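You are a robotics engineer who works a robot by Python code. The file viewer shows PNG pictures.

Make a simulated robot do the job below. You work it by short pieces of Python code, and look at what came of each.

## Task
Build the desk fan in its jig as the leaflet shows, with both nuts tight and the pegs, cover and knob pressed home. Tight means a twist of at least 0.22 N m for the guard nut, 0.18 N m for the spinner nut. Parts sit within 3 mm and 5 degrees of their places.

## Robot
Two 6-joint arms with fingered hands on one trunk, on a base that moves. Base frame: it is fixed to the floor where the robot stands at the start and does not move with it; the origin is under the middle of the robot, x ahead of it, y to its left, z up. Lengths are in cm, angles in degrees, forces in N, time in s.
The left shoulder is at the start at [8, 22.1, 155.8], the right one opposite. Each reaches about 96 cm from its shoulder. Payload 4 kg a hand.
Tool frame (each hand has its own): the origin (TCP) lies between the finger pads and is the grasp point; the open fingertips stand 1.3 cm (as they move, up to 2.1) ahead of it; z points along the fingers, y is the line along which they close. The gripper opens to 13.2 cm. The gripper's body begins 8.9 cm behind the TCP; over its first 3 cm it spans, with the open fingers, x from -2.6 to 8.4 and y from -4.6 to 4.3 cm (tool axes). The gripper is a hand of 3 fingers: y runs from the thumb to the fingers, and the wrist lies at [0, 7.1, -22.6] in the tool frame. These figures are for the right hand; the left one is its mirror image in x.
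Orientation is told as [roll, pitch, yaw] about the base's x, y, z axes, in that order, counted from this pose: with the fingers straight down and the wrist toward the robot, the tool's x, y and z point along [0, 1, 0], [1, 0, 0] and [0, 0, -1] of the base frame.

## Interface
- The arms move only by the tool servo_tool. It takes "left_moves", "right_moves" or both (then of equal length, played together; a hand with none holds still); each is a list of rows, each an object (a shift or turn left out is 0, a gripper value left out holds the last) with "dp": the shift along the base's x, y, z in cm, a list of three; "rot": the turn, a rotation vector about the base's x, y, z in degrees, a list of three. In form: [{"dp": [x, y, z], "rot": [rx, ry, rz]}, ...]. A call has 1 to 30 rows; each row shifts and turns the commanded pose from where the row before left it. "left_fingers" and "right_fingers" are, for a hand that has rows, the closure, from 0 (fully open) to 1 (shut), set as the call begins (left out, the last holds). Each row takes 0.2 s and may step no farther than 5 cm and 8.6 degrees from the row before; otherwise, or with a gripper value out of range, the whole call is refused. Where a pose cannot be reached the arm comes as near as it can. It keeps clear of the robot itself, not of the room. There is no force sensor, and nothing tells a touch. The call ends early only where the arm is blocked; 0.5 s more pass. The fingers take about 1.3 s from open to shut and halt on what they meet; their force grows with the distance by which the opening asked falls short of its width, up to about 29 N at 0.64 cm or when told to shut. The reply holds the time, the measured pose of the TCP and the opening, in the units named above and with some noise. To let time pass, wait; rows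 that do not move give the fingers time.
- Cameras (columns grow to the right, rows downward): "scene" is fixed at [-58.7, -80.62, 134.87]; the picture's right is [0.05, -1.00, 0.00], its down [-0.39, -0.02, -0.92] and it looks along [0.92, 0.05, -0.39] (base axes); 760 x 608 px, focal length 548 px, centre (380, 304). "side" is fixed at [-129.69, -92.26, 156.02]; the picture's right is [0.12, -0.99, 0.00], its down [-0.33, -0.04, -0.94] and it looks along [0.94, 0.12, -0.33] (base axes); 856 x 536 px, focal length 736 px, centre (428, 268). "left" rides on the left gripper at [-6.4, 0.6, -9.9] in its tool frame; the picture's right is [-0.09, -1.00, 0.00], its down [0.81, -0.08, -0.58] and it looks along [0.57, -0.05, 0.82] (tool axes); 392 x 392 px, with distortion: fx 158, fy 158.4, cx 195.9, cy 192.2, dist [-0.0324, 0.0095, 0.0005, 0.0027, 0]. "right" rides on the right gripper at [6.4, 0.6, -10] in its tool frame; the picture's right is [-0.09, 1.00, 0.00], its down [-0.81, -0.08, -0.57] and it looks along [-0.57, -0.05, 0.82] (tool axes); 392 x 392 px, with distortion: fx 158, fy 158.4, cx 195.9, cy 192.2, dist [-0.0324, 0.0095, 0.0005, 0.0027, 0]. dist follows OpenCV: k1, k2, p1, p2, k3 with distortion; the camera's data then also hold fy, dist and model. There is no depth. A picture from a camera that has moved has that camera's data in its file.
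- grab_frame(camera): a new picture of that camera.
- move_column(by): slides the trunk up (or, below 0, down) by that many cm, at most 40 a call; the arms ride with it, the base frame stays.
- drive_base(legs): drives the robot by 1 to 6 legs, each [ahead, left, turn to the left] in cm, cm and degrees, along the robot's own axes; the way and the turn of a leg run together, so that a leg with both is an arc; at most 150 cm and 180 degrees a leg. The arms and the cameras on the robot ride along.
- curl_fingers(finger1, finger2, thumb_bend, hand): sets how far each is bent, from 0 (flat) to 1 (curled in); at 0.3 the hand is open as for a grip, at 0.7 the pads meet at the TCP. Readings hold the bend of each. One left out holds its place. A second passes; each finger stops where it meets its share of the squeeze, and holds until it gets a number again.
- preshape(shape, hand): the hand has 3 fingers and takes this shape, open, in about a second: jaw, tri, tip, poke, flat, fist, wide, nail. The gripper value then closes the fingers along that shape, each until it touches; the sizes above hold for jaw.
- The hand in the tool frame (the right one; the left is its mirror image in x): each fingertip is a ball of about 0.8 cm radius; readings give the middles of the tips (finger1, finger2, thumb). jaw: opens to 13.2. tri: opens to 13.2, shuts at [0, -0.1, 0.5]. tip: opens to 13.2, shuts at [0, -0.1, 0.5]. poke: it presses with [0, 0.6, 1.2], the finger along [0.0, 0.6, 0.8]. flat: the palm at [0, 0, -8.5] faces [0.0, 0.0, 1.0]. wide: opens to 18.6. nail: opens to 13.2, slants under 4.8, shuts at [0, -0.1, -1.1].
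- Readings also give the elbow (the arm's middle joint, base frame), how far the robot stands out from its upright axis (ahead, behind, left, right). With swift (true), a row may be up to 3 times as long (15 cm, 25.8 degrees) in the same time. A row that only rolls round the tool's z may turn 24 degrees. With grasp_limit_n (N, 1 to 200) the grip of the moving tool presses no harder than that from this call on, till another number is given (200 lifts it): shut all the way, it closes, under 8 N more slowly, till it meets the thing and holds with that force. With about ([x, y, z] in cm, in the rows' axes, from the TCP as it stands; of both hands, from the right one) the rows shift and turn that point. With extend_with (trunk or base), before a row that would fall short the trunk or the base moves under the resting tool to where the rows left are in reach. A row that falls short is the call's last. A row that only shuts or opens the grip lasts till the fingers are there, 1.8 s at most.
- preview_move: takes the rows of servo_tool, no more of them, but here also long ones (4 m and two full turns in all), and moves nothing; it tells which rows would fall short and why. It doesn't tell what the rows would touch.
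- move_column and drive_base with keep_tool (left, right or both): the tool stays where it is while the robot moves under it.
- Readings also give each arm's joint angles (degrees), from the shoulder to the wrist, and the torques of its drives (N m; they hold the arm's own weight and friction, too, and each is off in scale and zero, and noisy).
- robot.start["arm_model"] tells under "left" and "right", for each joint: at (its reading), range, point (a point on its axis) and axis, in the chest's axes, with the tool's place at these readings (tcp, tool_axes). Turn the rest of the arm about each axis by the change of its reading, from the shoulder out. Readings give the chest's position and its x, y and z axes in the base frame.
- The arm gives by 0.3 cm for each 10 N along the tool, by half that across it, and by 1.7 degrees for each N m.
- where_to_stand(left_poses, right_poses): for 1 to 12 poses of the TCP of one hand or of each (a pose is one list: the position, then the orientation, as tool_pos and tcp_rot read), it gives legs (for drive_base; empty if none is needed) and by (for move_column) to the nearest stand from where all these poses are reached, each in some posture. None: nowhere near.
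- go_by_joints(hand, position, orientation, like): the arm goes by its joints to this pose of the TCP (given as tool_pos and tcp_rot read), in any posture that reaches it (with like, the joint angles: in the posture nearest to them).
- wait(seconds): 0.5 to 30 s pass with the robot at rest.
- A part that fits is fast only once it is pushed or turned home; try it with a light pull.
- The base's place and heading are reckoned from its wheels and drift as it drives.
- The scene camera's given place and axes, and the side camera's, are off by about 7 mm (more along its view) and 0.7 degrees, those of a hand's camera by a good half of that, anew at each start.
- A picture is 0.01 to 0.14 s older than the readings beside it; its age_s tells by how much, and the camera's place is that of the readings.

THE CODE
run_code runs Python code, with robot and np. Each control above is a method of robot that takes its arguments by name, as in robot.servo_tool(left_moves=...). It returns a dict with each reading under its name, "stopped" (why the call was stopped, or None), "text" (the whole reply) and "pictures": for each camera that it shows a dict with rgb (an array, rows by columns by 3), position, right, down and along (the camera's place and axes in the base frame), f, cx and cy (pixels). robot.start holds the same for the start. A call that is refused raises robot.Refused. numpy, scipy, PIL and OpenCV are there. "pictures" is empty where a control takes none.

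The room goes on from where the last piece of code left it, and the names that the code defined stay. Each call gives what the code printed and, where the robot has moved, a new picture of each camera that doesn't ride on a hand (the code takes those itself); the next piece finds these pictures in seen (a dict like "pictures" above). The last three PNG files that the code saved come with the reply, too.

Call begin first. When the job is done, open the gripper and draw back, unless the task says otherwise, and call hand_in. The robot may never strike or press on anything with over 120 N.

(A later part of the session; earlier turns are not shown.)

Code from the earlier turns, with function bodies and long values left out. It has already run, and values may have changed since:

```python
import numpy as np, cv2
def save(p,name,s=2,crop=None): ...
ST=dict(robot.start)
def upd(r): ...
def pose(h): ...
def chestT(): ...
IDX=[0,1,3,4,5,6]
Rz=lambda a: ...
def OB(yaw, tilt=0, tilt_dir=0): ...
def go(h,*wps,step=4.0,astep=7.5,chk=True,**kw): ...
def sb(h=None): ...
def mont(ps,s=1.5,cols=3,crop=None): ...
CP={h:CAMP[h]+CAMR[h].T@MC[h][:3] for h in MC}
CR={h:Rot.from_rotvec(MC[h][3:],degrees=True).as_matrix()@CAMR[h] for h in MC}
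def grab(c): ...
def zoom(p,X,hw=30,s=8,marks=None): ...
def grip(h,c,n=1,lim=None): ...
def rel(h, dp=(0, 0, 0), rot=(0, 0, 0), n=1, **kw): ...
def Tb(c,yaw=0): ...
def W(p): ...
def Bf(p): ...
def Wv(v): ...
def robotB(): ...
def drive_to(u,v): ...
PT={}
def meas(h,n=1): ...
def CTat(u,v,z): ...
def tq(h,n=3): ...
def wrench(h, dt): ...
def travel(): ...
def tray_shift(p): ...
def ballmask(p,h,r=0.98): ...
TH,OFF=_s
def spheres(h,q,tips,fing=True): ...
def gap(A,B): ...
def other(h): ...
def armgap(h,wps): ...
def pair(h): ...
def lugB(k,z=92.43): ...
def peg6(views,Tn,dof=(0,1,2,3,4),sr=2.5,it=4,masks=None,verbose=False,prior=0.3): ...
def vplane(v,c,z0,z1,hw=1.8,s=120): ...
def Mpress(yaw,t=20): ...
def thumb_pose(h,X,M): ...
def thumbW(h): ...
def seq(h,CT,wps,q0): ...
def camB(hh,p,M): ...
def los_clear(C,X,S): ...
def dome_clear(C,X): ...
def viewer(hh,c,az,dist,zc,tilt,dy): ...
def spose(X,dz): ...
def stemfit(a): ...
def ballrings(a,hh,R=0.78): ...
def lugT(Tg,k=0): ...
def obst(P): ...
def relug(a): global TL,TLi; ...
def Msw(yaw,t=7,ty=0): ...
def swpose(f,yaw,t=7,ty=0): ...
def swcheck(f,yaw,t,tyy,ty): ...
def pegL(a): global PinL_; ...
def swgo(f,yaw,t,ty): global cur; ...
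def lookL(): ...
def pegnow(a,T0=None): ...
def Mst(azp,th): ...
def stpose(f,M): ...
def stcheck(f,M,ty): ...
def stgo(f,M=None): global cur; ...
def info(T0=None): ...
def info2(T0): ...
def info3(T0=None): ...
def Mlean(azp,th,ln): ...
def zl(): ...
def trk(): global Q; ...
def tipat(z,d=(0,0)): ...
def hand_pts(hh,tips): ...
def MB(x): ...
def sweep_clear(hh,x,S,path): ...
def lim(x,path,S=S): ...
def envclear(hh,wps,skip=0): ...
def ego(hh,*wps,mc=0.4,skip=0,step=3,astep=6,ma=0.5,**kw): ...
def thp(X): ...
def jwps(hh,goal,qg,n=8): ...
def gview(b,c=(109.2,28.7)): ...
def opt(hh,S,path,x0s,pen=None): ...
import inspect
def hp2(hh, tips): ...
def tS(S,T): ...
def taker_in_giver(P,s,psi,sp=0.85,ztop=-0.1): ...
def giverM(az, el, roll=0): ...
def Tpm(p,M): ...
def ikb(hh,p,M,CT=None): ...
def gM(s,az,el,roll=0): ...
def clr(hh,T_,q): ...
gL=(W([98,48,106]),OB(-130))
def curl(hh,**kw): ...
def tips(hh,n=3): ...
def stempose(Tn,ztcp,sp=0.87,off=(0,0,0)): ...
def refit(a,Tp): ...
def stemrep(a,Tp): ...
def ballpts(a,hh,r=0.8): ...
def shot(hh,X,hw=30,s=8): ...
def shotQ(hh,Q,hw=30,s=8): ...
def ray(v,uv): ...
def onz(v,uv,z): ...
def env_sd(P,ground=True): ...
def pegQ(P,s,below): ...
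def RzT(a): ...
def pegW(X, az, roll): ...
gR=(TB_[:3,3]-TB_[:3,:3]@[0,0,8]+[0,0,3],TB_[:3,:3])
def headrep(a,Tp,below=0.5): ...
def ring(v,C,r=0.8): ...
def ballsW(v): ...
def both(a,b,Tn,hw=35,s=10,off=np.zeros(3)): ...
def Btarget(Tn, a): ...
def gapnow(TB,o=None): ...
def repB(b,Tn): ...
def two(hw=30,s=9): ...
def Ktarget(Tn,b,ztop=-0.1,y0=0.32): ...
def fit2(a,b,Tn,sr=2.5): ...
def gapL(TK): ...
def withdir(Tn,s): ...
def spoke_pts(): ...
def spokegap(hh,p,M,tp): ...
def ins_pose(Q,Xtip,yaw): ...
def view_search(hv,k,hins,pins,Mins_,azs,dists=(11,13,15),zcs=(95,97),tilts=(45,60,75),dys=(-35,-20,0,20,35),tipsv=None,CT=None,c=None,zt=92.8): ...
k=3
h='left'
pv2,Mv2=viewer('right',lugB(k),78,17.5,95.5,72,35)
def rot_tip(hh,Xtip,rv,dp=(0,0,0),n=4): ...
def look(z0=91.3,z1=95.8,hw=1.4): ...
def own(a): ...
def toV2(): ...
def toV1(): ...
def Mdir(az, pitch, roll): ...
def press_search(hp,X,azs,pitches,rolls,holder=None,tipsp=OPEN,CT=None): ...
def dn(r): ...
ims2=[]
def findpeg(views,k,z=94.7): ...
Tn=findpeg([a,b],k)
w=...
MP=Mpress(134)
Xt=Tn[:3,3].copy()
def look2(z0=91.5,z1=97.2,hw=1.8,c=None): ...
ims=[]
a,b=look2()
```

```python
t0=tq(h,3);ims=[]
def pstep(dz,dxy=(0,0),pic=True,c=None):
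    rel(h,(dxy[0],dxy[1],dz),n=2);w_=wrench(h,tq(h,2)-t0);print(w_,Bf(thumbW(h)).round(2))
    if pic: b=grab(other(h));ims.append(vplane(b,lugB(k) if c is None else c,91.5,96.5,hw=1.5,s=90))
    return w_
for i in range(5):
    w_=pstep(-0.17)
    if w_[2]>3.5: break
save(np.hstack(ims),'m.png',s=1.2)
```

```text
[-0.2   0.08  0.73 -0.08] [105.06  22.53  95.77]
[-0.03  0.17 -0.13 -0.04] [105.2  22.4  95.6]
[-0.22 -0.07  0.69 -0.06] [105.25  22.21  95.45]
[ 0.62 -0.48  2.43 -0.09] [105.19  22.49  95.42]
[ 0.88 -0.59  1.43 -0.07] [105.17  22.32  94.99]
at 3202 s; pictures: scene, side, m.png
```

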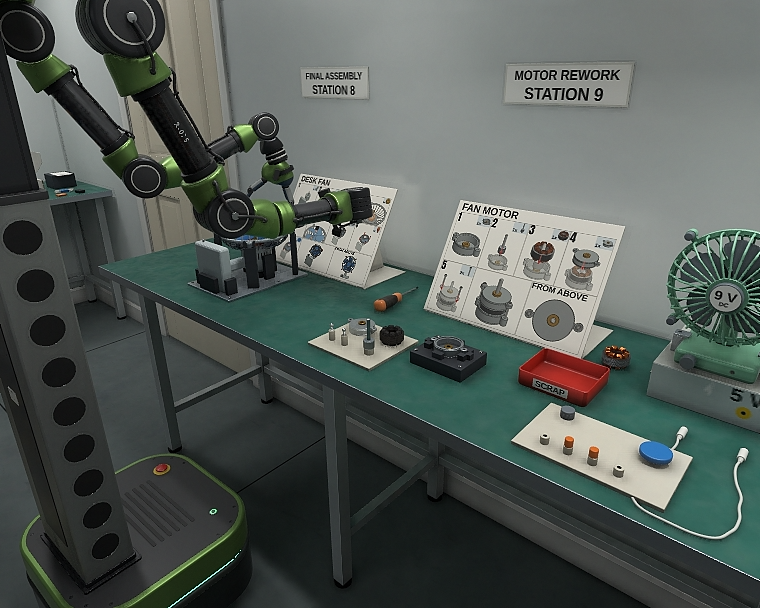

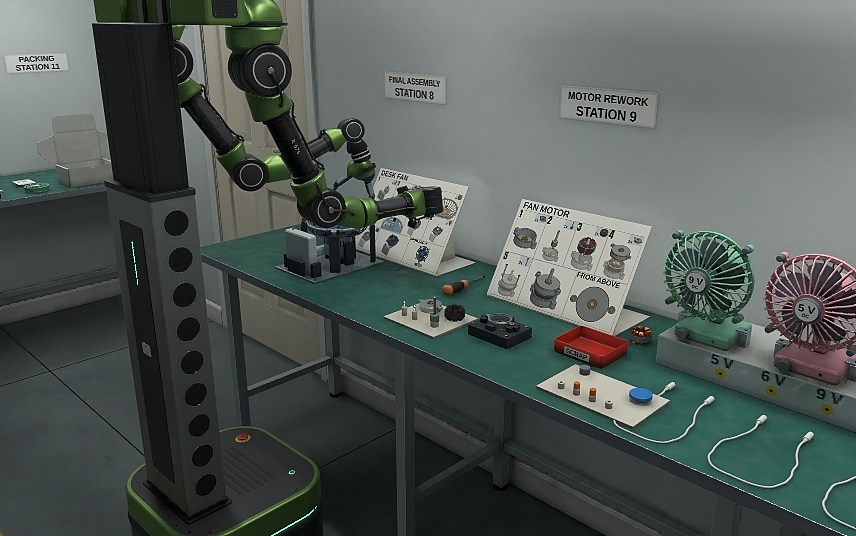

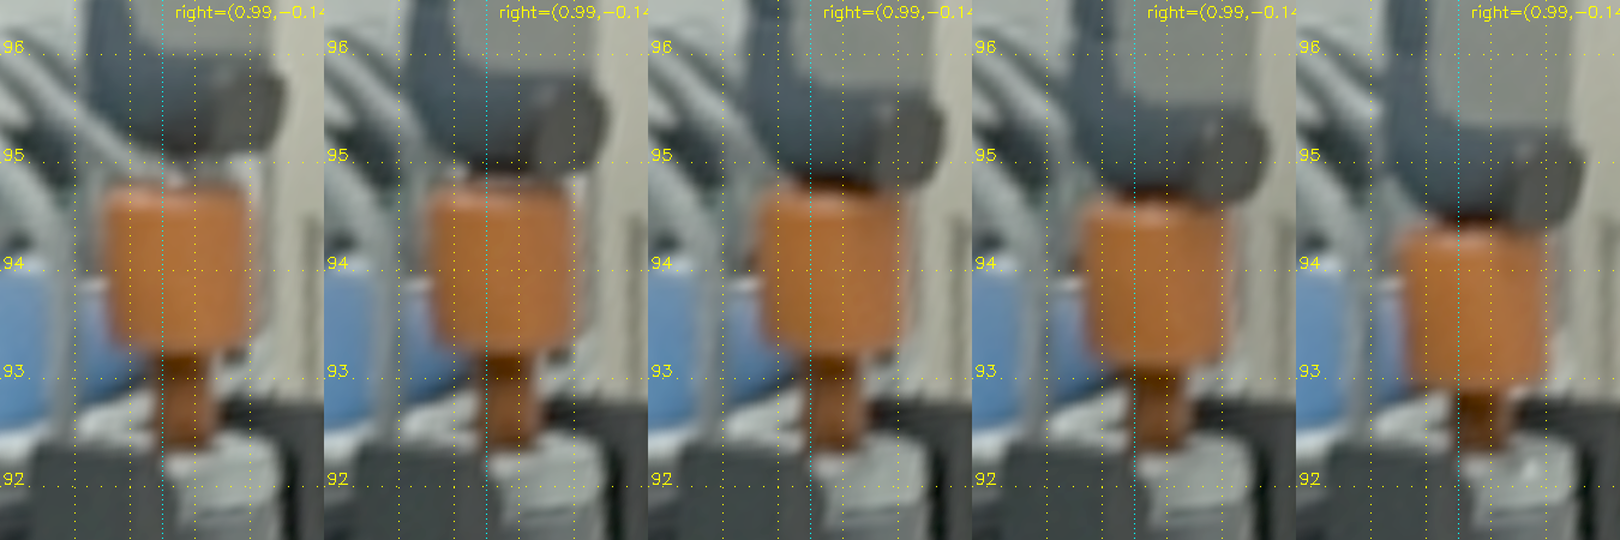

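```python
ims=[]
for i in range(9):
    w_=pstep(-0.17,(0.03,0.02) if i<2 else (0,0))
    if w_[2]>15: break
save(mont(ims,s=1.1,cols=5),'m.png',s=1)
```

```text
[ 0.64 -0.72  2.96 -0.06] [105.2   22.28  95.07]
[ 0.9  -1.39  4.75 -0.04] [105.24  22.38  94.89]
[ 1.64 -1.78  4.91 -0.05] [105.5   22.25  94.76]
[ 1.81 -2.32  7.68 -0.03] [105.3   22.22  94.8 ]
[ 2.66 -3.42  8.12 -0.09] [105.38  22.18  94.62]
[ 2.84 -2.95 10.3  -0.07] [105.49  22.11  94.59]
[ 2.76 -2.4  12.97 -0.06] [105.52  22.16  94.6 ]
[ 3.05 -3.19 14.24  0.01] [105.69  22.23  94.61]
[ 3.04 -3.2  16.99 -0.06] [105.55  22.07  94.55]
at 3218 s; pictures: scene, side, m.png
```

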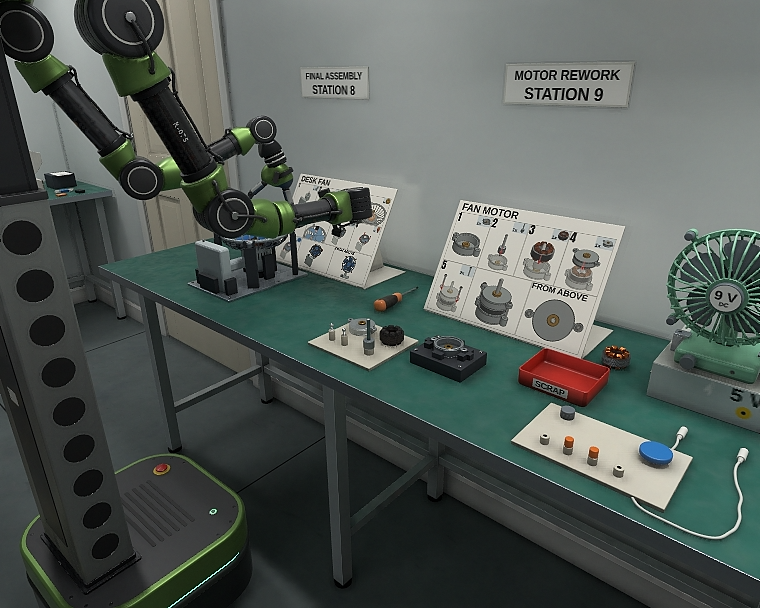

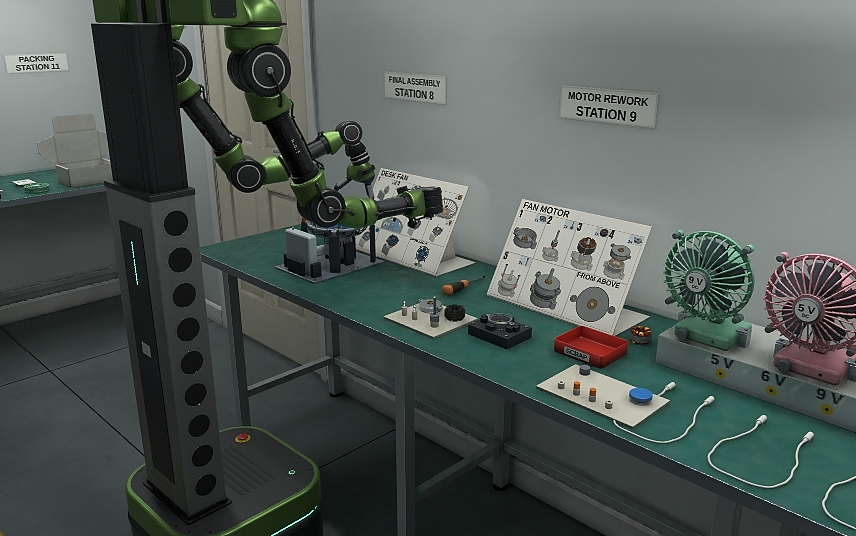

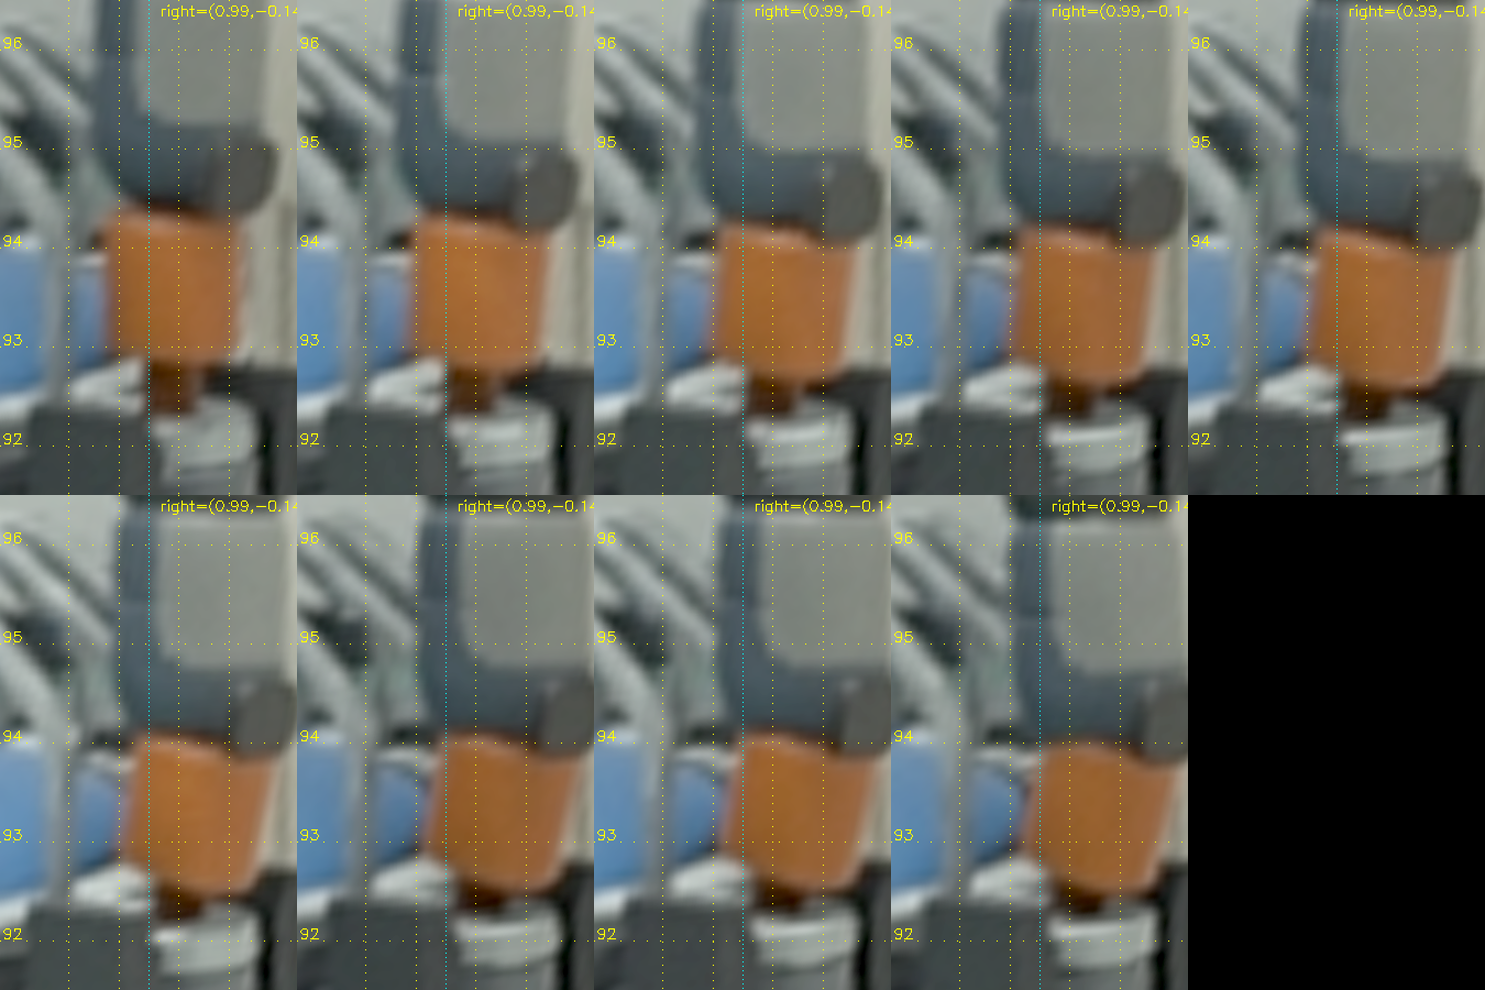

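```python
ims=[]
w_=pstep(0.2,(-0.13,0.09))
for i in range(4):
    w_=pstep(0,(-0.13,0.09))
save(mont(ims,s=1.1,cols=5),'m.png',s=1)
a=grab(h);save(zoom(a,Xt,hw=30,s=10,marks=ring(a,thumbW(h))),'g.png',s=1)
```

```text
[ 4.56 -5.   12.38 -0.06] [105.45  22.15  94.56]
[ 6.07 -6.47 14.24 -0.04] [105.48  22.35  94.62]
[ 2.63 -2.62 11.53 -0.02] [104.82  22.76  94.29]
[ 0.84 -0.26 12.11  0.01] [104.83  22.62  94.28]
[ 2.62  0.05 10.63  0.1 ] [104.88  22.67  94.18]
at 3227 s; pictures: scene, side, m.png, g.png
```

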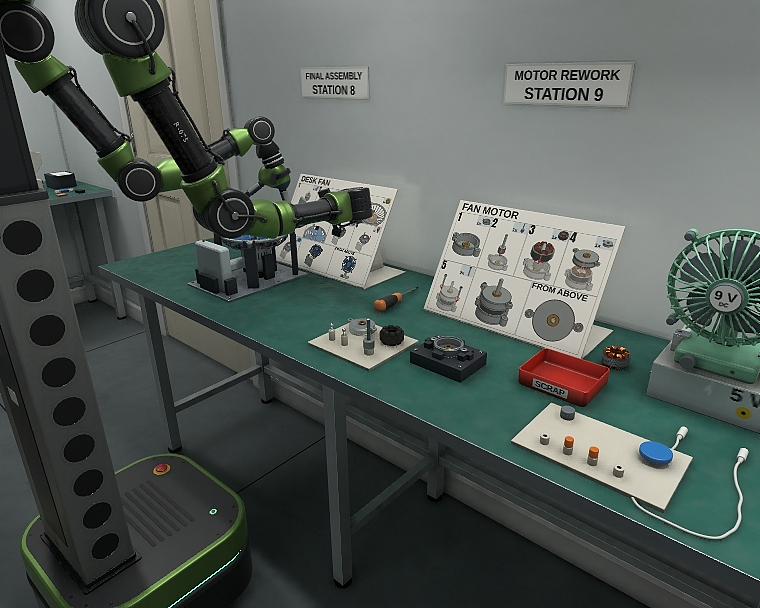

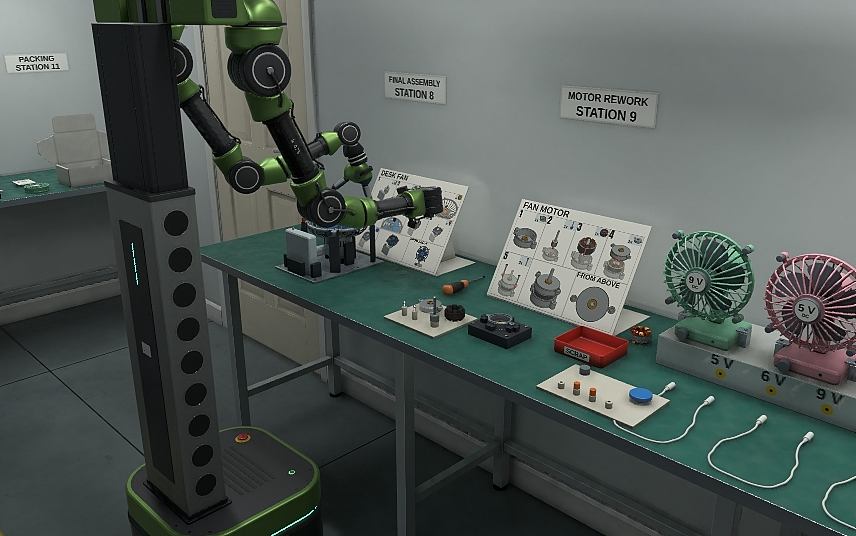

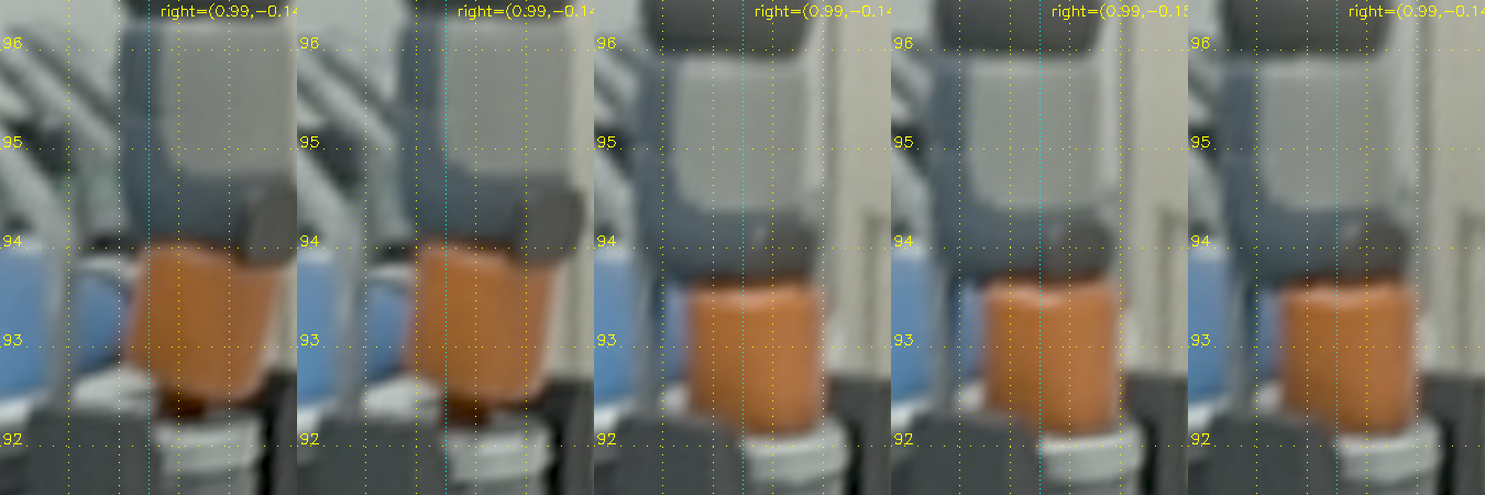

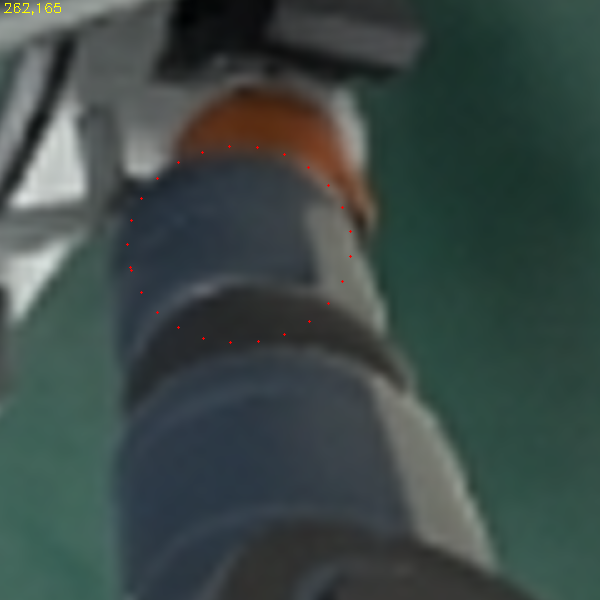

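```python
ims=[]
for i in range(6):
    w_=pstep(-0.17)
    if w_[2]>19: break
rel(h,(0.25,-0.18,1.2),n=5);rel(h,(0,0,5),n=4)
a,b=pair(h);ims.append(vplane(b,lugB(k),91.5,96.5,hw=1.5,s=90))
save(np.hstack(ims),'m.png',s=1.1)
Tn=findpeg([a,b],k,93.7);print(Bf(Tn[:3,3]))
```

```text
[ 2.54 -1.3  13.48  0.05] [104.79  22.71  94.13]
[ 2.07 -1.73 15.93 -0.05] [104.79  22.66  94.18]
[ 1.67 -1.95 18.99 -0.02] [104.89  22.8   94.21]
[ 0.89 -1.74 21.86 -0.11] [104.89  22.75  94.14]
peg head centre [105.15  22.29  92.92] stem az 142.2 el -77.7 n 77 med 0.35
[105.253  22.207  93.541]
at 3237 s; pictures: scene, side, m.png
```

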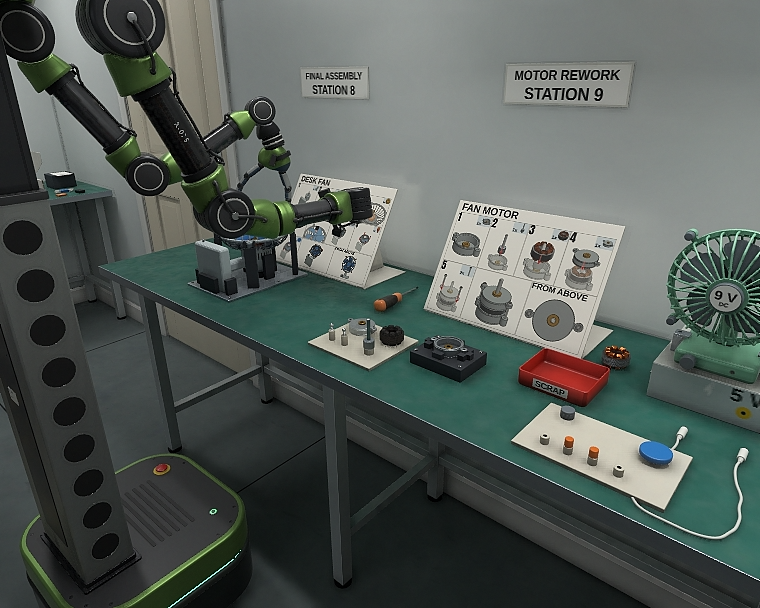

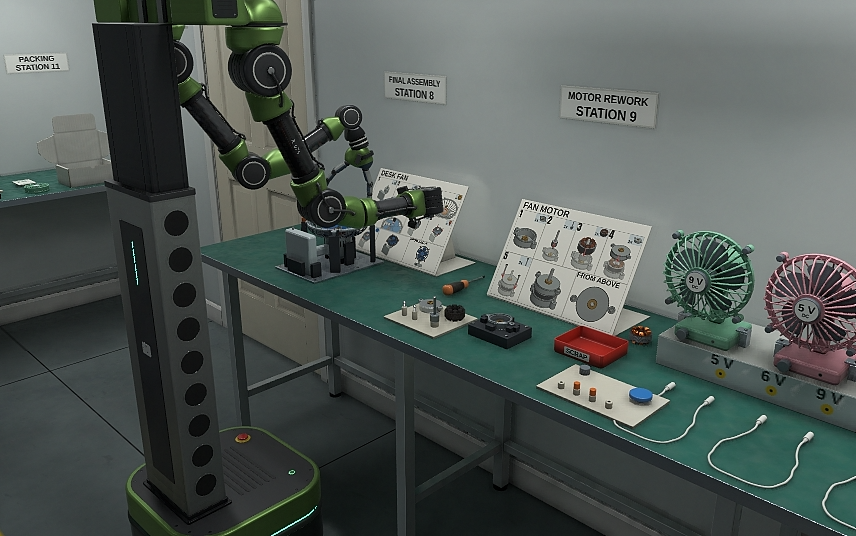

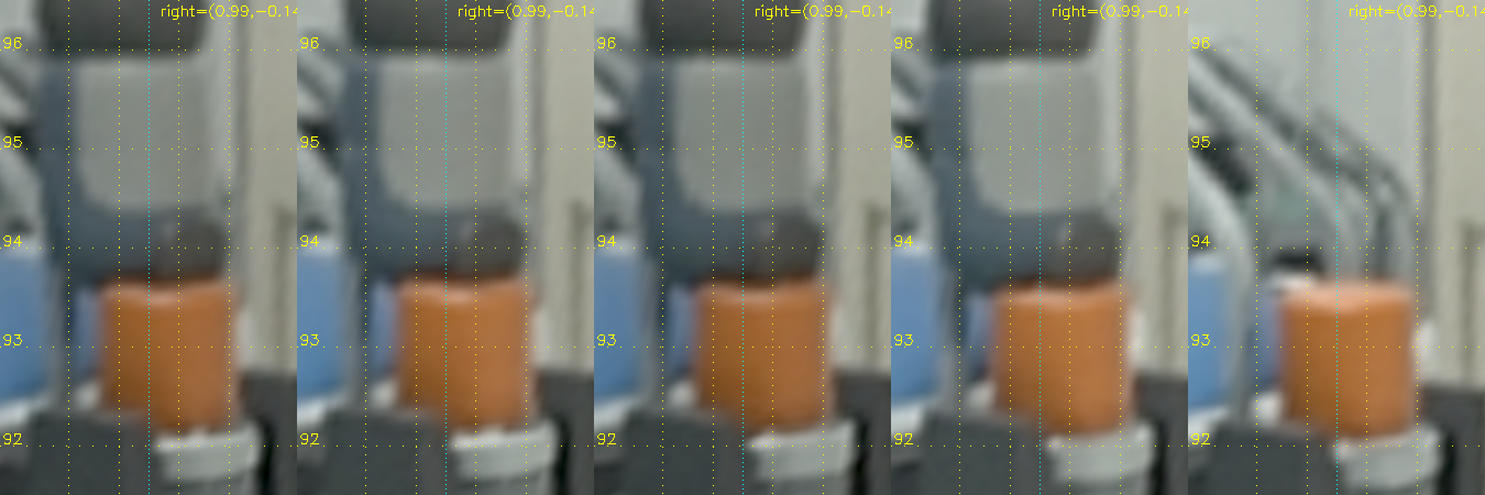

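```python
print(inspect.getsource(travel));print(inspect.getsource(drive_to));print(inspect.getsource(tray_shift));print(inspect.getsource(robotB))
p,M=pose('right');ego('right',(p-M@[0,0,8],M),mc=1,ma=1)
p,M=pose('left');ego('left',(p+Wv([-4,10,5]),M),mc=1,ma=1)
gL=(W([98,48,106]),OB(-130));w=jwps('left',gL,ikb('left',*gL)[0],n=20);print(envclear('left',w),armgap('left',w))
ego('left',*w,mc=2,ma=2)
gR=(W([96,6,101]),OB(125));w=jwps('right',gR,ikb('right',*gR)[0],n=20);print(envclear('right',w),armgap('right',w))
ego('right',*w,mc=2,ma=2)
sb()
```

```text
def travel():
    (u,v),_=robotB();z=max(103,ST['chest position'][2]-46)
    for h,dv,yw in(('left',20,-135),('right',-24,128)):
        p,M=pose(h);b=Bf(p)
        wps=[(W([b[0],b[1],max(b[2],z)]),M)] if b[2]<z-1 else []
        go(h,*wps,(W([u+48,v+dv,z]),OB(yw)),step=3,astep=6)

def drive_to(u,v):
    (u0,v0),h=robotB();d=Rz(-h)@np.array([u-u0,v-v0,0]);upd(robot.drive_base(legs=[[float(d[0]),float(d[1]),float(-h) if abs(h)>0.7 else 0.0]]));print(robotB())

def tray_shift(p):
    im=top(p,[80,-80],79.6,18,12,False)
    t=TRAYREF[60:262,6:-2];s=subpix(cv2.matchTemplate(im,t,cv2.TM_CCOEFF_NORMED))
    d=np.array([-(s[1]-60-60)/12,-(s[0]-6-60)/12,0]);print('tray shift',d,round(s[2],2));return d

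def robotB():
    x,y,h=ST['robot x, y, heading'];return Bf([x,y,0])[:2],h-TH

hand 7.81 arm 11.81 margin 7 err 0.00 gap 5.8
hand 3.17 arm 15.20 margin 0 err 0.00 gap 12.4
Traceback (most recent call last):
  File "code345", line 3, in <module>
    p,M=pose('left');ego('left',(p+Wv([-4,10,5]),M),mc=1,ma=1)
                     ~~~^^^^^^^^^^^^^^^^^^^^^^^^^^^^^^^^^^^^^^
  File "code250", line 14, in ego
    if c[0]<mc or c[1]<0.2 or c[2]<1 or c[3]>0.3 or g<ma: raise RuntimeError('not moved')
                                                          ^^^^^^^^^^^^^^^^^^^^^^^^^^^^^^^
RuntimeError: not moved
at 3238 s; pictures: scene, side
```

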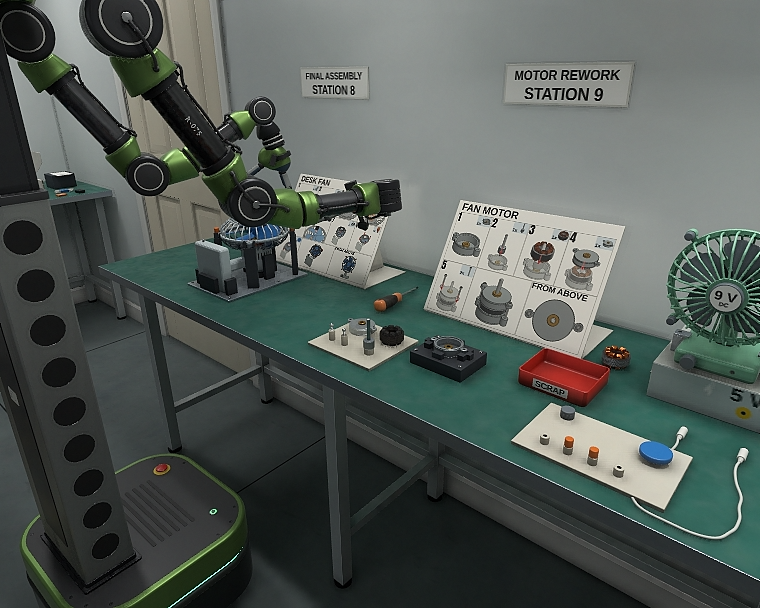

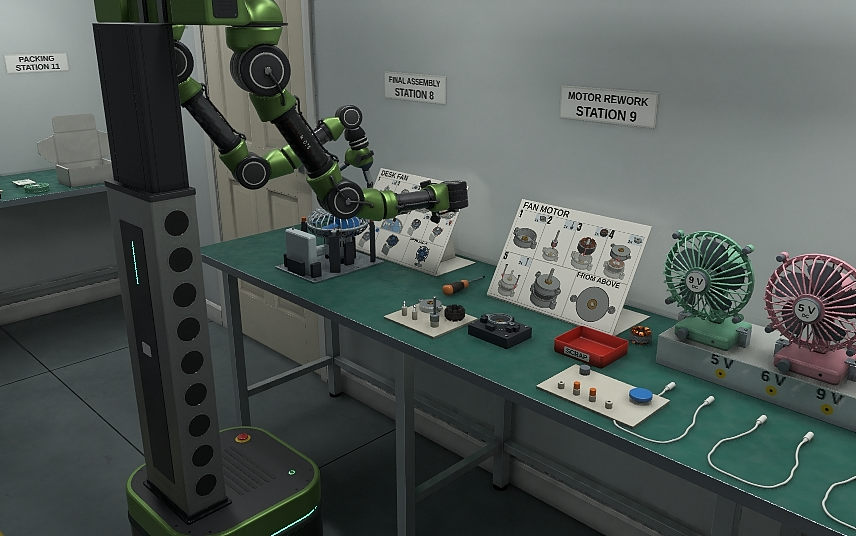

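```python
gL=(W([98,48,106]),OB(-130));w=jwps('left',gL,ikb('left',*gL)[0],n=20);print([Bf(x[0]).round(0).tolist() for x in w])
ego('left',*w,mc=2,ma=2)
gR=(W([96,6,101]),OB(125));w=jwps('right',gR,ikb('right',*gR)[0],n=20);print([Bf(x[0]).round(0).tolist() for x in w])
ego('right',*w,mc=2,ma=2)
sb()
```

```text
[[102.0, 31.0, 103.0], [104.0, 33.0, 103.0], [106.0, 35.0, 104.0], [108.0, 37.0, 106.0], [110.0, 38.0, 107.0], [112.0, 39.0, 108.0], [113.0, 39.0, 109.0], [114.0, 39.0, 110.0], [115.0, 38.0, 111.0], [115.0, 38.0, 111.0], [115.0, 37.0, 111.0], [114.0, 37.0, 111.0], [113.0, 37.0, 110.0], [111.0, 37.0, 110.0], [109.0, 38.0, 109.0], [107.0, 39.0, 108.0], [105.0, 41.0, 107.0], [103.0, 43.0, 106.0], [100.0, 45.0, 106.0], [98.0, 48.0, 106.0]]
hand 3.27 arm 14.82 margin 12 err 0.00 gap 10.6
[[101.0, 7.0, 98.0], [101.0, 6.0, 95.0], [102.0, 5.0, 93.0], [104.0, 4.0, 92.0], [106.0, 3.0, 91.0], [108.0, 2.0, 91.0], [110.0, 2.0, 92.0], [111.0, 2.0, 93.0], [112.0, 3.0, 95.0], [113.0, 4.0, 96.0], [113.0, 6.0, 98.0], [112.0, 8.0, 98.0], [111.0, 9.0, 99.0], [110.0, 11.0, 99.0], [108.0, 11.0, 99.0], [106.0, 11.0, 99.0], [103.0, 11.0, 99.0], [101.0, 10.0, 99.0], [98.0, 8.0, 100.0], [96.0, 6.0, 101.0]]
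hand 1.68 arm 12.59 margin 11 err 0.00 gap 20.9
Traceback (most recent call last):
  File "code346", line 4, in <module>
    ego('right',*w,mc=2,ma=2)
    ~~~^^^^^^^^^^^^^^^^^^^^^^
  File "code250", line 14, in ego
    if c[0]<mc or c[1]<0.2 or c[2]<1 or c[3]>0.3 or g<ma: raise RuntimeError('not moved')
                                                          ^^^^^^^^^^^^^^^^^^^^^^^^^^^^^^^
RuntimeError: not moved
at 3251 s; pictures: scene, side
```

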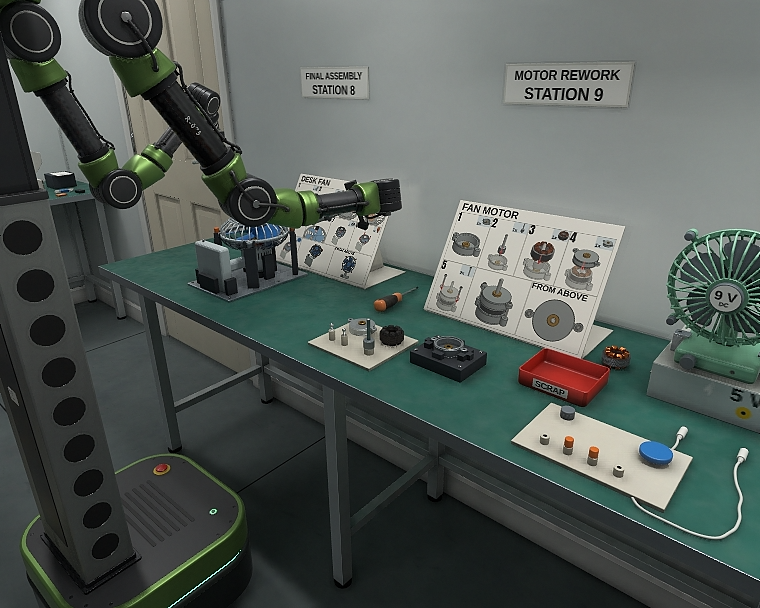

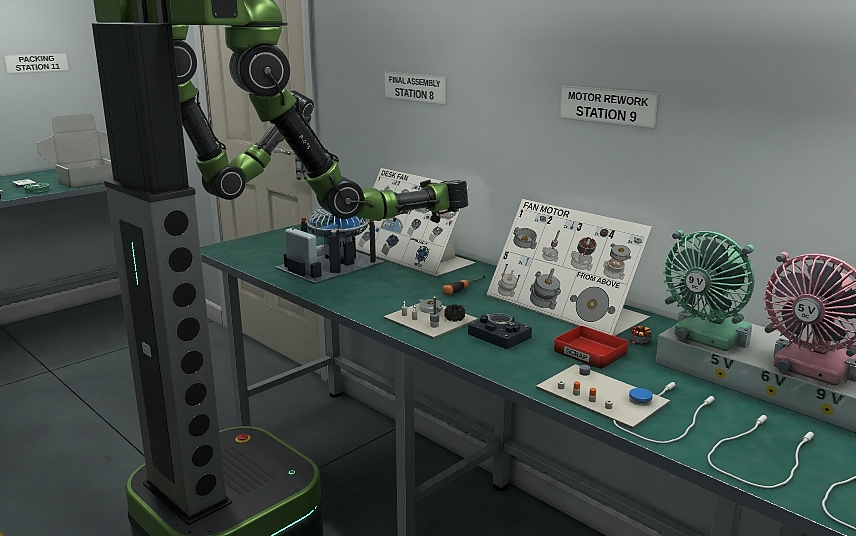

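```python
n_=len(w);w2=[(x[0]+Wv([-5*np.sin(np.pi*(i+1)/n_),0,1*np.sin(np.pi*(i+1)/n_)]),x[1]) for i,x in enumerate(w)]
ego('right',*w2,mc=2,ma=2)
# pegs that are home become obstacles
_env1=env_sd
def env_sd(P,ground=True):
    dd=_env1(P,ground)
    for k_ in HOME: dd=np.minimum(dd,np.linalg.norm(P-lugB(k_,93.1),axis=1)-0.95)
    return dd
HOME=[1,3]
Q0=np.eye(4);Q0[:3,:3]=np.diag([1,-1,-1.]);Q0[:3,3]=[0,0.35,-0.15]
for k_,hh,yaws in((0,'right',(114,224)),(2,'left',(154,44))):
    for st in ((44,5,144),(44,15,144),(44,30,144),(44,45,144),(44,55,144),(40,10,150)):
        CT=CTat(*st)
        print(k_,hh,st,[(y,(lambda r:(r[0][IDX].round(0).tolist(),round(r[1],1),round(r[2])))(ikb(hh,*ins_pose(Q0,W([*lugB(k_)[:2],92.3]),y),CT))) for y in yaws])
print(chestT()[:3,3],CTat(44,23,144)[:3,3],robotB())
```

```text
hand 6.42 arm 13.35 margin 11 err 0.00 gap 20.9
0 right (44, 5, 144) [(114, ([-50.0, 65.0, 12.0, -35.0, -86.0, -58.0], np.float64(9.3), 10)), (224, ([-46.0, 63.0, 12.0, -2.0, -33.0, -177.0], np.float64(2.4), -5))]
0 right (44, 15, 144) [(114, ([-45.0, 63.0, 12.0, -37.0, -88.0, -63.0], np.float64(3.8), 10)), (224, ([-40.0, 44.0, 48.0, 4.0, -52.0, 175.0], np.float64(0.0), -3))]
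0 right (44, 30, 144) [(114, ([-35.0, 42.0, 52.0, -40.0, -101.0, -84.0], np.float64(0.0), 14)), (224, ([-28.0, 28.0, 77.0, 12.0, -66.0, 163.0], np.float64(0.0), 9))]
0 right (44, 45, 144) [(114, ([-23.0, 28.0, 76.0, -41.0, -100.0, -100.0], np.float64(0.0), 15)), (224, ([-12.0, 19.0, 89.0, 21.0, -74.0, 149.0], np.float64(0.0), 23))]
0 right (44, 55, 144) [(114, ([-12.0, 23.0, 84.0, -39.0, -96.0, -110.0], np.float64(0.0), 19)), (224, ([-0.0, 18.0, 92.0, 27.0, -79.0, 139.0], np.float64(0.0), 33))]
0 right (40, 10, 150) [(114, ([-45.0, 60.0, 12.0, -37.0, -79.0, -59.0], np.float64(10.4), 10)), (224, ([-41.0, 58.0, 12.0, 5.0, -27.0, 174.0], np.float64(4.1), -2))]
2 left (44, 5, 144) [(154, ([-3.0, -7.0, 122.0, 15.0, -78.0, 158.0], np.float64(0.0), 14)), (44, ([0.0, 9.0, 104.0, 40.0, -137.0, 68.0], np.float64(0.0), -22))]
2 left (44, 15, 144) [(154, ([-20.0, -4.0, 119.0, 4.0, -75.0, 174.0], np.float64(0.0), -2)), (44, ([-13.0, 10.0, 102.0, 43.0, -128.0, 80.0], np.float64(0.0), -13))]
2 left (44, 30, 144) [(154, ([-40.0, 7.0, 106.0, -9.0, -74.0, -167.0], np.float64(0.0), 5)), (44, ([-30.0, 19.0, 90.0, 43.0, -115.0, 91.0], np.float64(0.0), 0))]
2 left (44, 45, 144) [(154, ([-53.0, 23.0, 83.0, -18.0, -71.0, -153.0], np.float64(0.0), 19)), (44, ([-43.0, 34.0, 67.0, 41.0, -100.0, 95.0], np.float64(0.0), 15))]
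2 left (44, 55, 144) [(154, ([-58.0, 38.0, 59.0, -22.0, -64.0, -144.0], np.float64(0.0), 28)), (44, ([-49.0, 51.0, 35.0, 40.0, -85.0, 90.0], np.float64(0.0), 30))]
2 left (40, 10, 150) [(154, ([-10.0, -3.0, 107.0, 11.0, -66.0, 163.0], np.float64(0.0), 9)), (44, ([-6.0, 13.0, 88.0, 36.0, -124.0, 64.0], np.float64(0.0), -9))]
[ 50.08  -9.22 143.87] [ 49.904  -8.902 144.094] (array([43.982, 23.072]), np.float64(0.0388727622384053))
at 3265 s; pictures: scene, side
```

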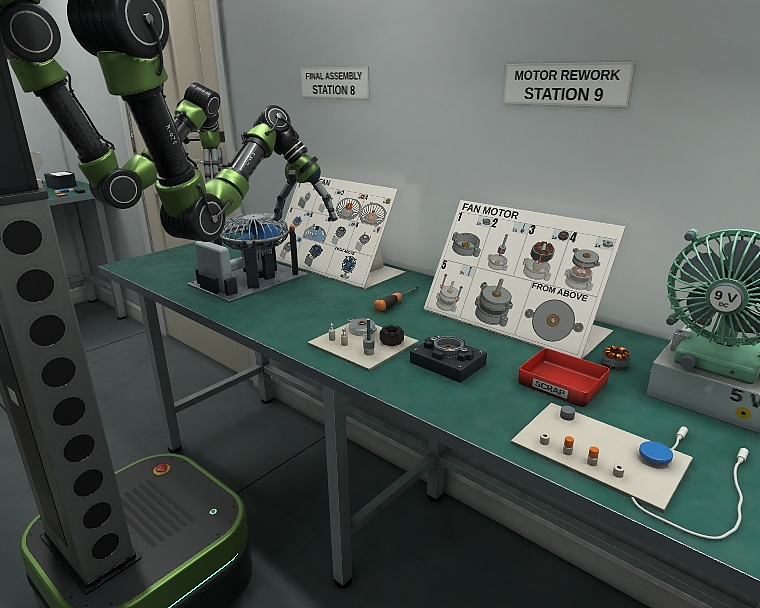

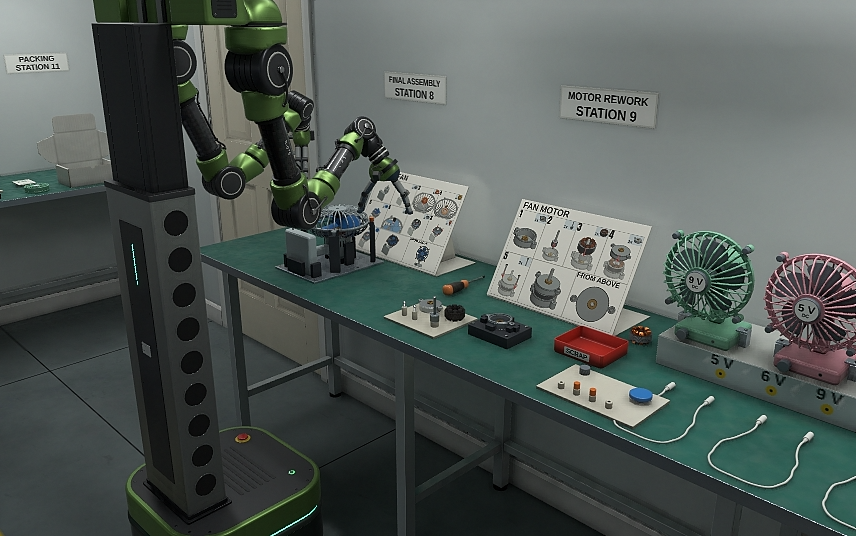

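```python
import contextlib
@contextlib.contextmanager
def at(CT):
    global chestT
    old=chestT;chestT=lambda:CT.copy()
    try: yield
    finally: chestT=old
for st in ((44,40,144),):
  with at(CTat(*st)):
    pI,MI=ins_pose(Q0,W([*lugB(0)[:2],92.3]),114)
    res=view_search('left',0,'right',pI,MI,(-150,-135,-120,-105,-90,-75,-60),dists=(13,16),zcs=(95.5,),tilts=(60,75),dys=(-35,-18,0,18,35))
    print(st,'lug0');[print('  ',r) for r in res]
    pI,MI=ins_pose(Q0,W([*lugB(2)[:2],92.3]),154)
    res=view_search('right',2,'left',pI,MI,(30,45,60,75,90,105,120),dists=(13,16),zcs=(95.5,),tilts=(60,75),dys=(-35,-18,0,18,35))
    print(st,'lug2');[print('  ',r) for r in res]
```

```text
(44, 40, 144) lug0
   (-120, 16, 95.5, 60, 0, np.float64(4.5), np.float64(10.6), np.float64(2.8), 22, [-1.0, -42.0], [0.0, 38.0, 41.0, 72.0, -75.0, 150.0])
   (-105, 13, 95.5, 75, 0, np.float64(2.3), np.float64(11.1), np.float64(1.7), 7, [-1.0, -99.0], [0.0, 24.0, 61.0, 83.0, -65.0, 165.0])
   (-105, 16, 95.5, 60, 0, np.float64(2.9), np.float64(11.8), np.float64(2.6), 7, [-1.0, -42.0], [1.0, 23.0, 66.0, 69.0, -64.0, 165.0])
   (-105, 16, 95.5, 75, -18, np.float64(6.5), np.float64(14.1), np.float64(2.0), 18, [58.0, -92.0], [4.0, 35.0, 42.0, 83.0, -85.0, 154.0])
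   (-105, 16, 95.5, 75, 0, np.float64(4.5), np.float64(14.0), np.float64(2.4), 9, [-1.0, -91.0], [4.0, 26.0, 58.0, 84.0, -68.0, 163.0])
(44, 40, 144) lug2
   (30, 16, 95.5, 75, 0, np.float64(3.5), np.float64(11.3), np.float64(2.3), 16, [-1.0, -91.0], [14.0, -41.0, 122.0, 100.0, -4.0, 156.0])
   (30, 16, 95.5, 75, 18, np.float64(3.9), np.float64(11.9), np.float64(2.5), 6, [-59.0, -92.0], [31.0, -38.0, 121.0, 86.0, -38.0, 166.0])
   (90, 16, 95.5, 60, 0, np.float64(1.8), np.float64(16.0), np.float64(2.5), 6, [0.0, -43.0], [32.0, -3.0, 99.0, 69.0, -82.0, 166.0])
   (105, 16, 95.5, 75, 0, np.float64(3.1), np.float64(15.8), np.float64(2.3), 6, [-1.0, -91.0], [31.0, 10.0, 80.0, 82.0, -96.0, 166.0])
   (120, 13, 95.5, 75, 0, np.float64(1.8), np.float64(12.4), np.float64(2.1), 9, [-1.0, -100.0], [24.0, 16.0, 72.0, 81.0, -103.0, 163.0])
   (120, 16, 95.5, 75, -18, np.float64(3.2), np.float64(14.6), np.float64(2.5), 6, [58.0, -94.0], [27.0, 13.0, 76.0, 82.0, -89.0, 166.0])
   (120, 16, 95.5, 75, 0, np.float64(2.1), np.float64(14.7), np.float64(2.9), 10, [-1.0, -91.0], [26.0, 20.0, 66.0, 80.0, -105.0, 160.0])
at 3265 s; pictures: none, as the robot has not moved
```

```python
SHUT=[[1.2,2.2,.55],[-1.2,2.2,.55],[0,-2.25,.4]]
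def vpose(hv,c,az,dist,zc,daz,pitch,roll):
    C=np.array([c[0],c[1],zc])-dist*np.array([np.cos(np.radians(az)),np.sin(np.radians(az)),0]);M=Mdir(az+daz,pitch,roll);return W(C)-M@CP[hv],M
def vsearch(hv,c,holder,az,dists=(12,14,16),zc=95.5,zt=93,N=500,seed=0,tipsv=SHUT,top_=4,q6r=(-172,172)):
    hh,pI,MI=holder;qi=ikb(hh,pI,MI)[0];Si=spheres(hh,qi,[[-1.2,1.6,.5],[1.2,1.6,.5],[0,-1.4,.4]]);rs=np.random.RandomState(seed);res=[];S=hand_pts(hv,tipsv)
    for i in range(N):
        dist=rs.choice(dists);daz,pitch,roll=int(rs.uniform(-60,60)),int(rs.uniform(-5,60)),int(rs.uniform(-180,180));p,M=vpose(hv,c,az,dist,zc,daz,pitch,roll)
        X=W([c[0],c[1],zt]);d=CR[hv]@M.T@(X-(p+M@CP[hv]));uv=158*d[:2]/d[2]
        if d[2]<0 or np.linalg.norm(uv)>135: continue
        C0=CP[hv];C1=M.T@(X-p);L=C0+np.linspace(0.25,1,15)[:,None]*(C1-C0)
        if (np.linalg.norm(L[:,None]-S[None,:33,:3],axis=2)-S[None,:33,3]).min()<1.6: continue
        ce=(env_sd((p+S[:,:3]@M.T-OFF)@Rz(TH))-S[:,3]).min()
        if ce<1.8: continue
        q,e,m=ikb(hv,p,M)
        if e>0.1 or m<10 or q[5]>-20 or not q6r[0]<q[6]<q6r[1]: continue
        A_=spheres(hv,q,tipsv);g=gap(Si,A_);A_=A_[:-54];PB=(A_[:,:3]-OFF)@Rz(TH);ok=PB[:,0]>66;ca=(env_sd(PB[ok])-A_[ok,3]).min()
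        if g<2 or ca<2: continue
        res.append((round(float(min(ce,g,ca,4)+min(m,30)/15-dist*0.6),2),(az,int(dist),zc,daz,pitch,roll),round(float(ce),1),round(float(g),1),round(float(ca),1),round(float(m)),uv.round(0).tolist(),q[IDX].round(0).tolist()))
    return sorted(res,key=lambda r:-r[0])[:top_]
with at(CTat(44,42,144)):
    H0=('right',*ins_pose(Q0,W([*lugB(0)[:2],92.3]),114));H2=('left',*ins_pose(Q0,W([*lugB(2)[:2],92.3]),154))
    for az in (-66,-120):
        for r in vsearch('left',lugB(0),H0,az,N=700,q6r=(-172,60)): print('lug0',r)
    for az in (-10,64,125):
        for r in vsearch('right',lugB(2),H2,az,N=700,q6r=(-172,60)): print('lug2',r)
```

```text
lug0 (-1.97, (-66, 12, 95.5, 0, 19, -124), 3.3, 3.8, 12.7, 29, [-21.0, -133.0], [-1.0, 26.0, 53.0, 41.0, -86.0, -50.0])
lug0 (-3.09, (-66, 12, 95.5, -5, 15, -112), 3.1, 2.1, 12.5, 32, [-17.0, -101.0], [-2.0, 26.0, 53.0, 40.0, -83.0, -63.0])
lug0 (-3.73, (-66, 14, 95.5, -7, 30, -97), 3.4, 2.7, 12.7, 29, [-72.0, -101.0], [-4.0, 23.0, 65.0, 20.0, -86.0, -65.0])
lug0 (-4.08, (-66, 16, 95.5, -9, 18, -121), 4.2, 4.1, 13.0, 23, [-43.0, -105.0], [2.0, 26.0, 52.0, 38.0, -92.0, -61.0])
lug2 (-5.59, (-10, 16, 95.5, -2, 18, -93), 2.5, 4.1, 10.0, 22, [31.0, -123.0], [-10.0, -42.0, 125.0, -16.0, -55.0, 27.0])
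lug2 (-6.53, (-10, 16, 95.5, -4, 29, -115), 1.8, 3.1, 10.0, 19, [68.0, -101.0], [-17.0, -37.0, 128.0, -26.0, -81.0, 17.0])
lug2 (-3.6, (64, 16, 95.5, -4, 29, -115), 4.5, 4.4, 16.4, 30, [68.0, -101.0], [33.0, -4.0, 105.0, 24.0, -85.0, -108.0])
lug2 (-4.2, (64, 16, 95.5, -58, 17, 80), 4.0, 3.5, 5.3, 28, [-12.0, 62.0], [27.0, -25.0, 93.0, 136.0, -59.0, 34.0])
lug2 (-4.33, (64, 16, 95.5, 2, 25, -113), 3.7, 3.5, 16.3, 27, [47.0, -86.0], [34.0, -3.0, 102.0, 29.0, -88.0, -112.0])
lug2 (-4.39, (64, 16, 95.5, -2, 18, -93), 5.1, 4.6, 16.4, 18, [31.0, -123.0], [37.0, 1.0, 94.0, 32.0, -97.0, -97.0])
at 3265 s; pictures: none, as the robot has not moved
```

```python
for st in ((44,45,144),(36,32,144)):
  with at(CTat(*st)):
    H2=('right',*ins_pose(Q0,W([*lugB(2)[:2],92.3]),154));print(st,ikb(*H2))
    for az in (-26,10):
        for r in vsearch('left',lugB(2),H2,az,N=1200,q6r=(-172,60),top_=3): print('lug2',r)
with at(CTat(44,45,144)):
    H0=('right',*ins_pose(Q0,W([*lugB(0)[:2],92.3]),114))
    for az in (-66,-85,-115):
        for r in vsearch('left',lugB(0),H0,az,N=1500,seed=1,q6r=(-172,60),top_=3): print('lug0',r)
```

```text
(44, 45, 144) (array([  -4.85 ,   -7.11 ,    0.   ,  121.938,  -19.508,  -79.883, -151.813]), np.float64(3.014422935482998e-13), np.float64(20.18685565355409))
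(36, 32, 144) (array([ -21.589,    8.99 ,    0.   ,  103.653,  -28.388,  -84.143, -136.792]), np.float64(4.856093440028787e-14), np.float64(30.856833169579104))
lug2 (-3.94, (10, 12, 95.5, -4, 3, 101), 2.5, 2.1, 5.4, 17, [-33.0, -126.0], [-62.0, 30.0, 19.0, -136.0, -94.0, -54.0])
lug2 (-4.91, (10, 14, 95.5, -3, 0, 118), 2.1, 3.6, 4.8, 21, [-36.0, -108.0], [-62.0, 26.0, 23.0, -142.0, -88.0, -69.0])
lug0 (-2.49, (-66, 14, 95.5, 7, -3, -115), 5.3, 3.9, 11.1, 44, [50.0, -109.0], [-1.0, 20.0, 56.0, 60.0, -71.0, -65.0])
lug0 (-2.75, (-66, 12, 95.5, -1, 5, -115), 3.2, 2.4, 12.0, 39, [17.0, -95.0], [-4.0, 26.0, 50.0, 51.0, -76.0, -63.0])
lug0 (-3.15, (-66, 14, 95.5, 3, 7, -102), 5.6, 3.2, 13.8, 43, [13.0, -120.0], [-3.0, 19.0, 64.0, 44.0, -72.0, -64.0])
lug0 (-2.97, (-85, 14, 95.5, 3, 8, -88), 4.1, 3.4, 14.2, 41, [8.0, -124.0], [-3.0, 34.0, 43.0, 43.0, -72.0, -92.0])
lug0 (-3.06, (-85, 12, 95.5, -1, 22, -85), 2.9, 2.1, 10.6, 42, [-35.0, -109.0], [-8.0, 36.0, 45.0, 28.0, -73.0, -87.0])
lug0 (-3.16, (-85, 14, 95.5, 3, 7, -102), 4.2, 3.9, 13.8, 20, [13.0, -120.0], [-3.0, 44.0, 22.0, 47.0, -73.0, -90.0])
lug0 (-5.58, (-115, 16, 95.5, 57, 18, 98), 2.6, 2.0, 8.7, 30, [9.0, 59.0], [-7.0, 28.0, 32.0, 126.0, -75.0, 40.0])
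at 3265 s; pictures: none, as the robot has not moved
```

```python
grip('right',0.0);grip('left',0.0)
travel()
drive_to(34,23)
drive_to(34,-76)
go('right',(W([84,-80,93]),OB(110)))
a=meas('right');DT=tray_shift(a)
save(a,'m.png',s=2);print(PT)
```

```text
(array([34.143, 22.419]), np.float64(0.0388727622384053))
(array([ 34.292, -75.132]), np.float64(-0.16112723776159754))
tray shift [0.651 0.405 0.   ] 0.82
{'nut': array([ 81.689, -77.693,  80.29 ,   2.447]), 'spacer': array([ 85.304, -83.249,  79.833,   0.888]), 'cover': array([ 82.084, -87.737,  80.449,   2.339]), 'knob': array([ 83.675, -72.108,  80.437,   1.186]), 'spin': array([ 79.529, -70.294,  80.232,   1.427]), 'peg0': array([ 74.942, -72.527,  81.611,   0.671]), 'peg1': array([ 74.829, -76.523,  81.684,   0.649]), 'peg2': array([ 74.744, -80.495,  81.682,   0.647]), 'peg3': array([ 74.661, -84.567,  81.561,   0.66 ])}
at 3278 s; pictures: scene, side, m.png
```

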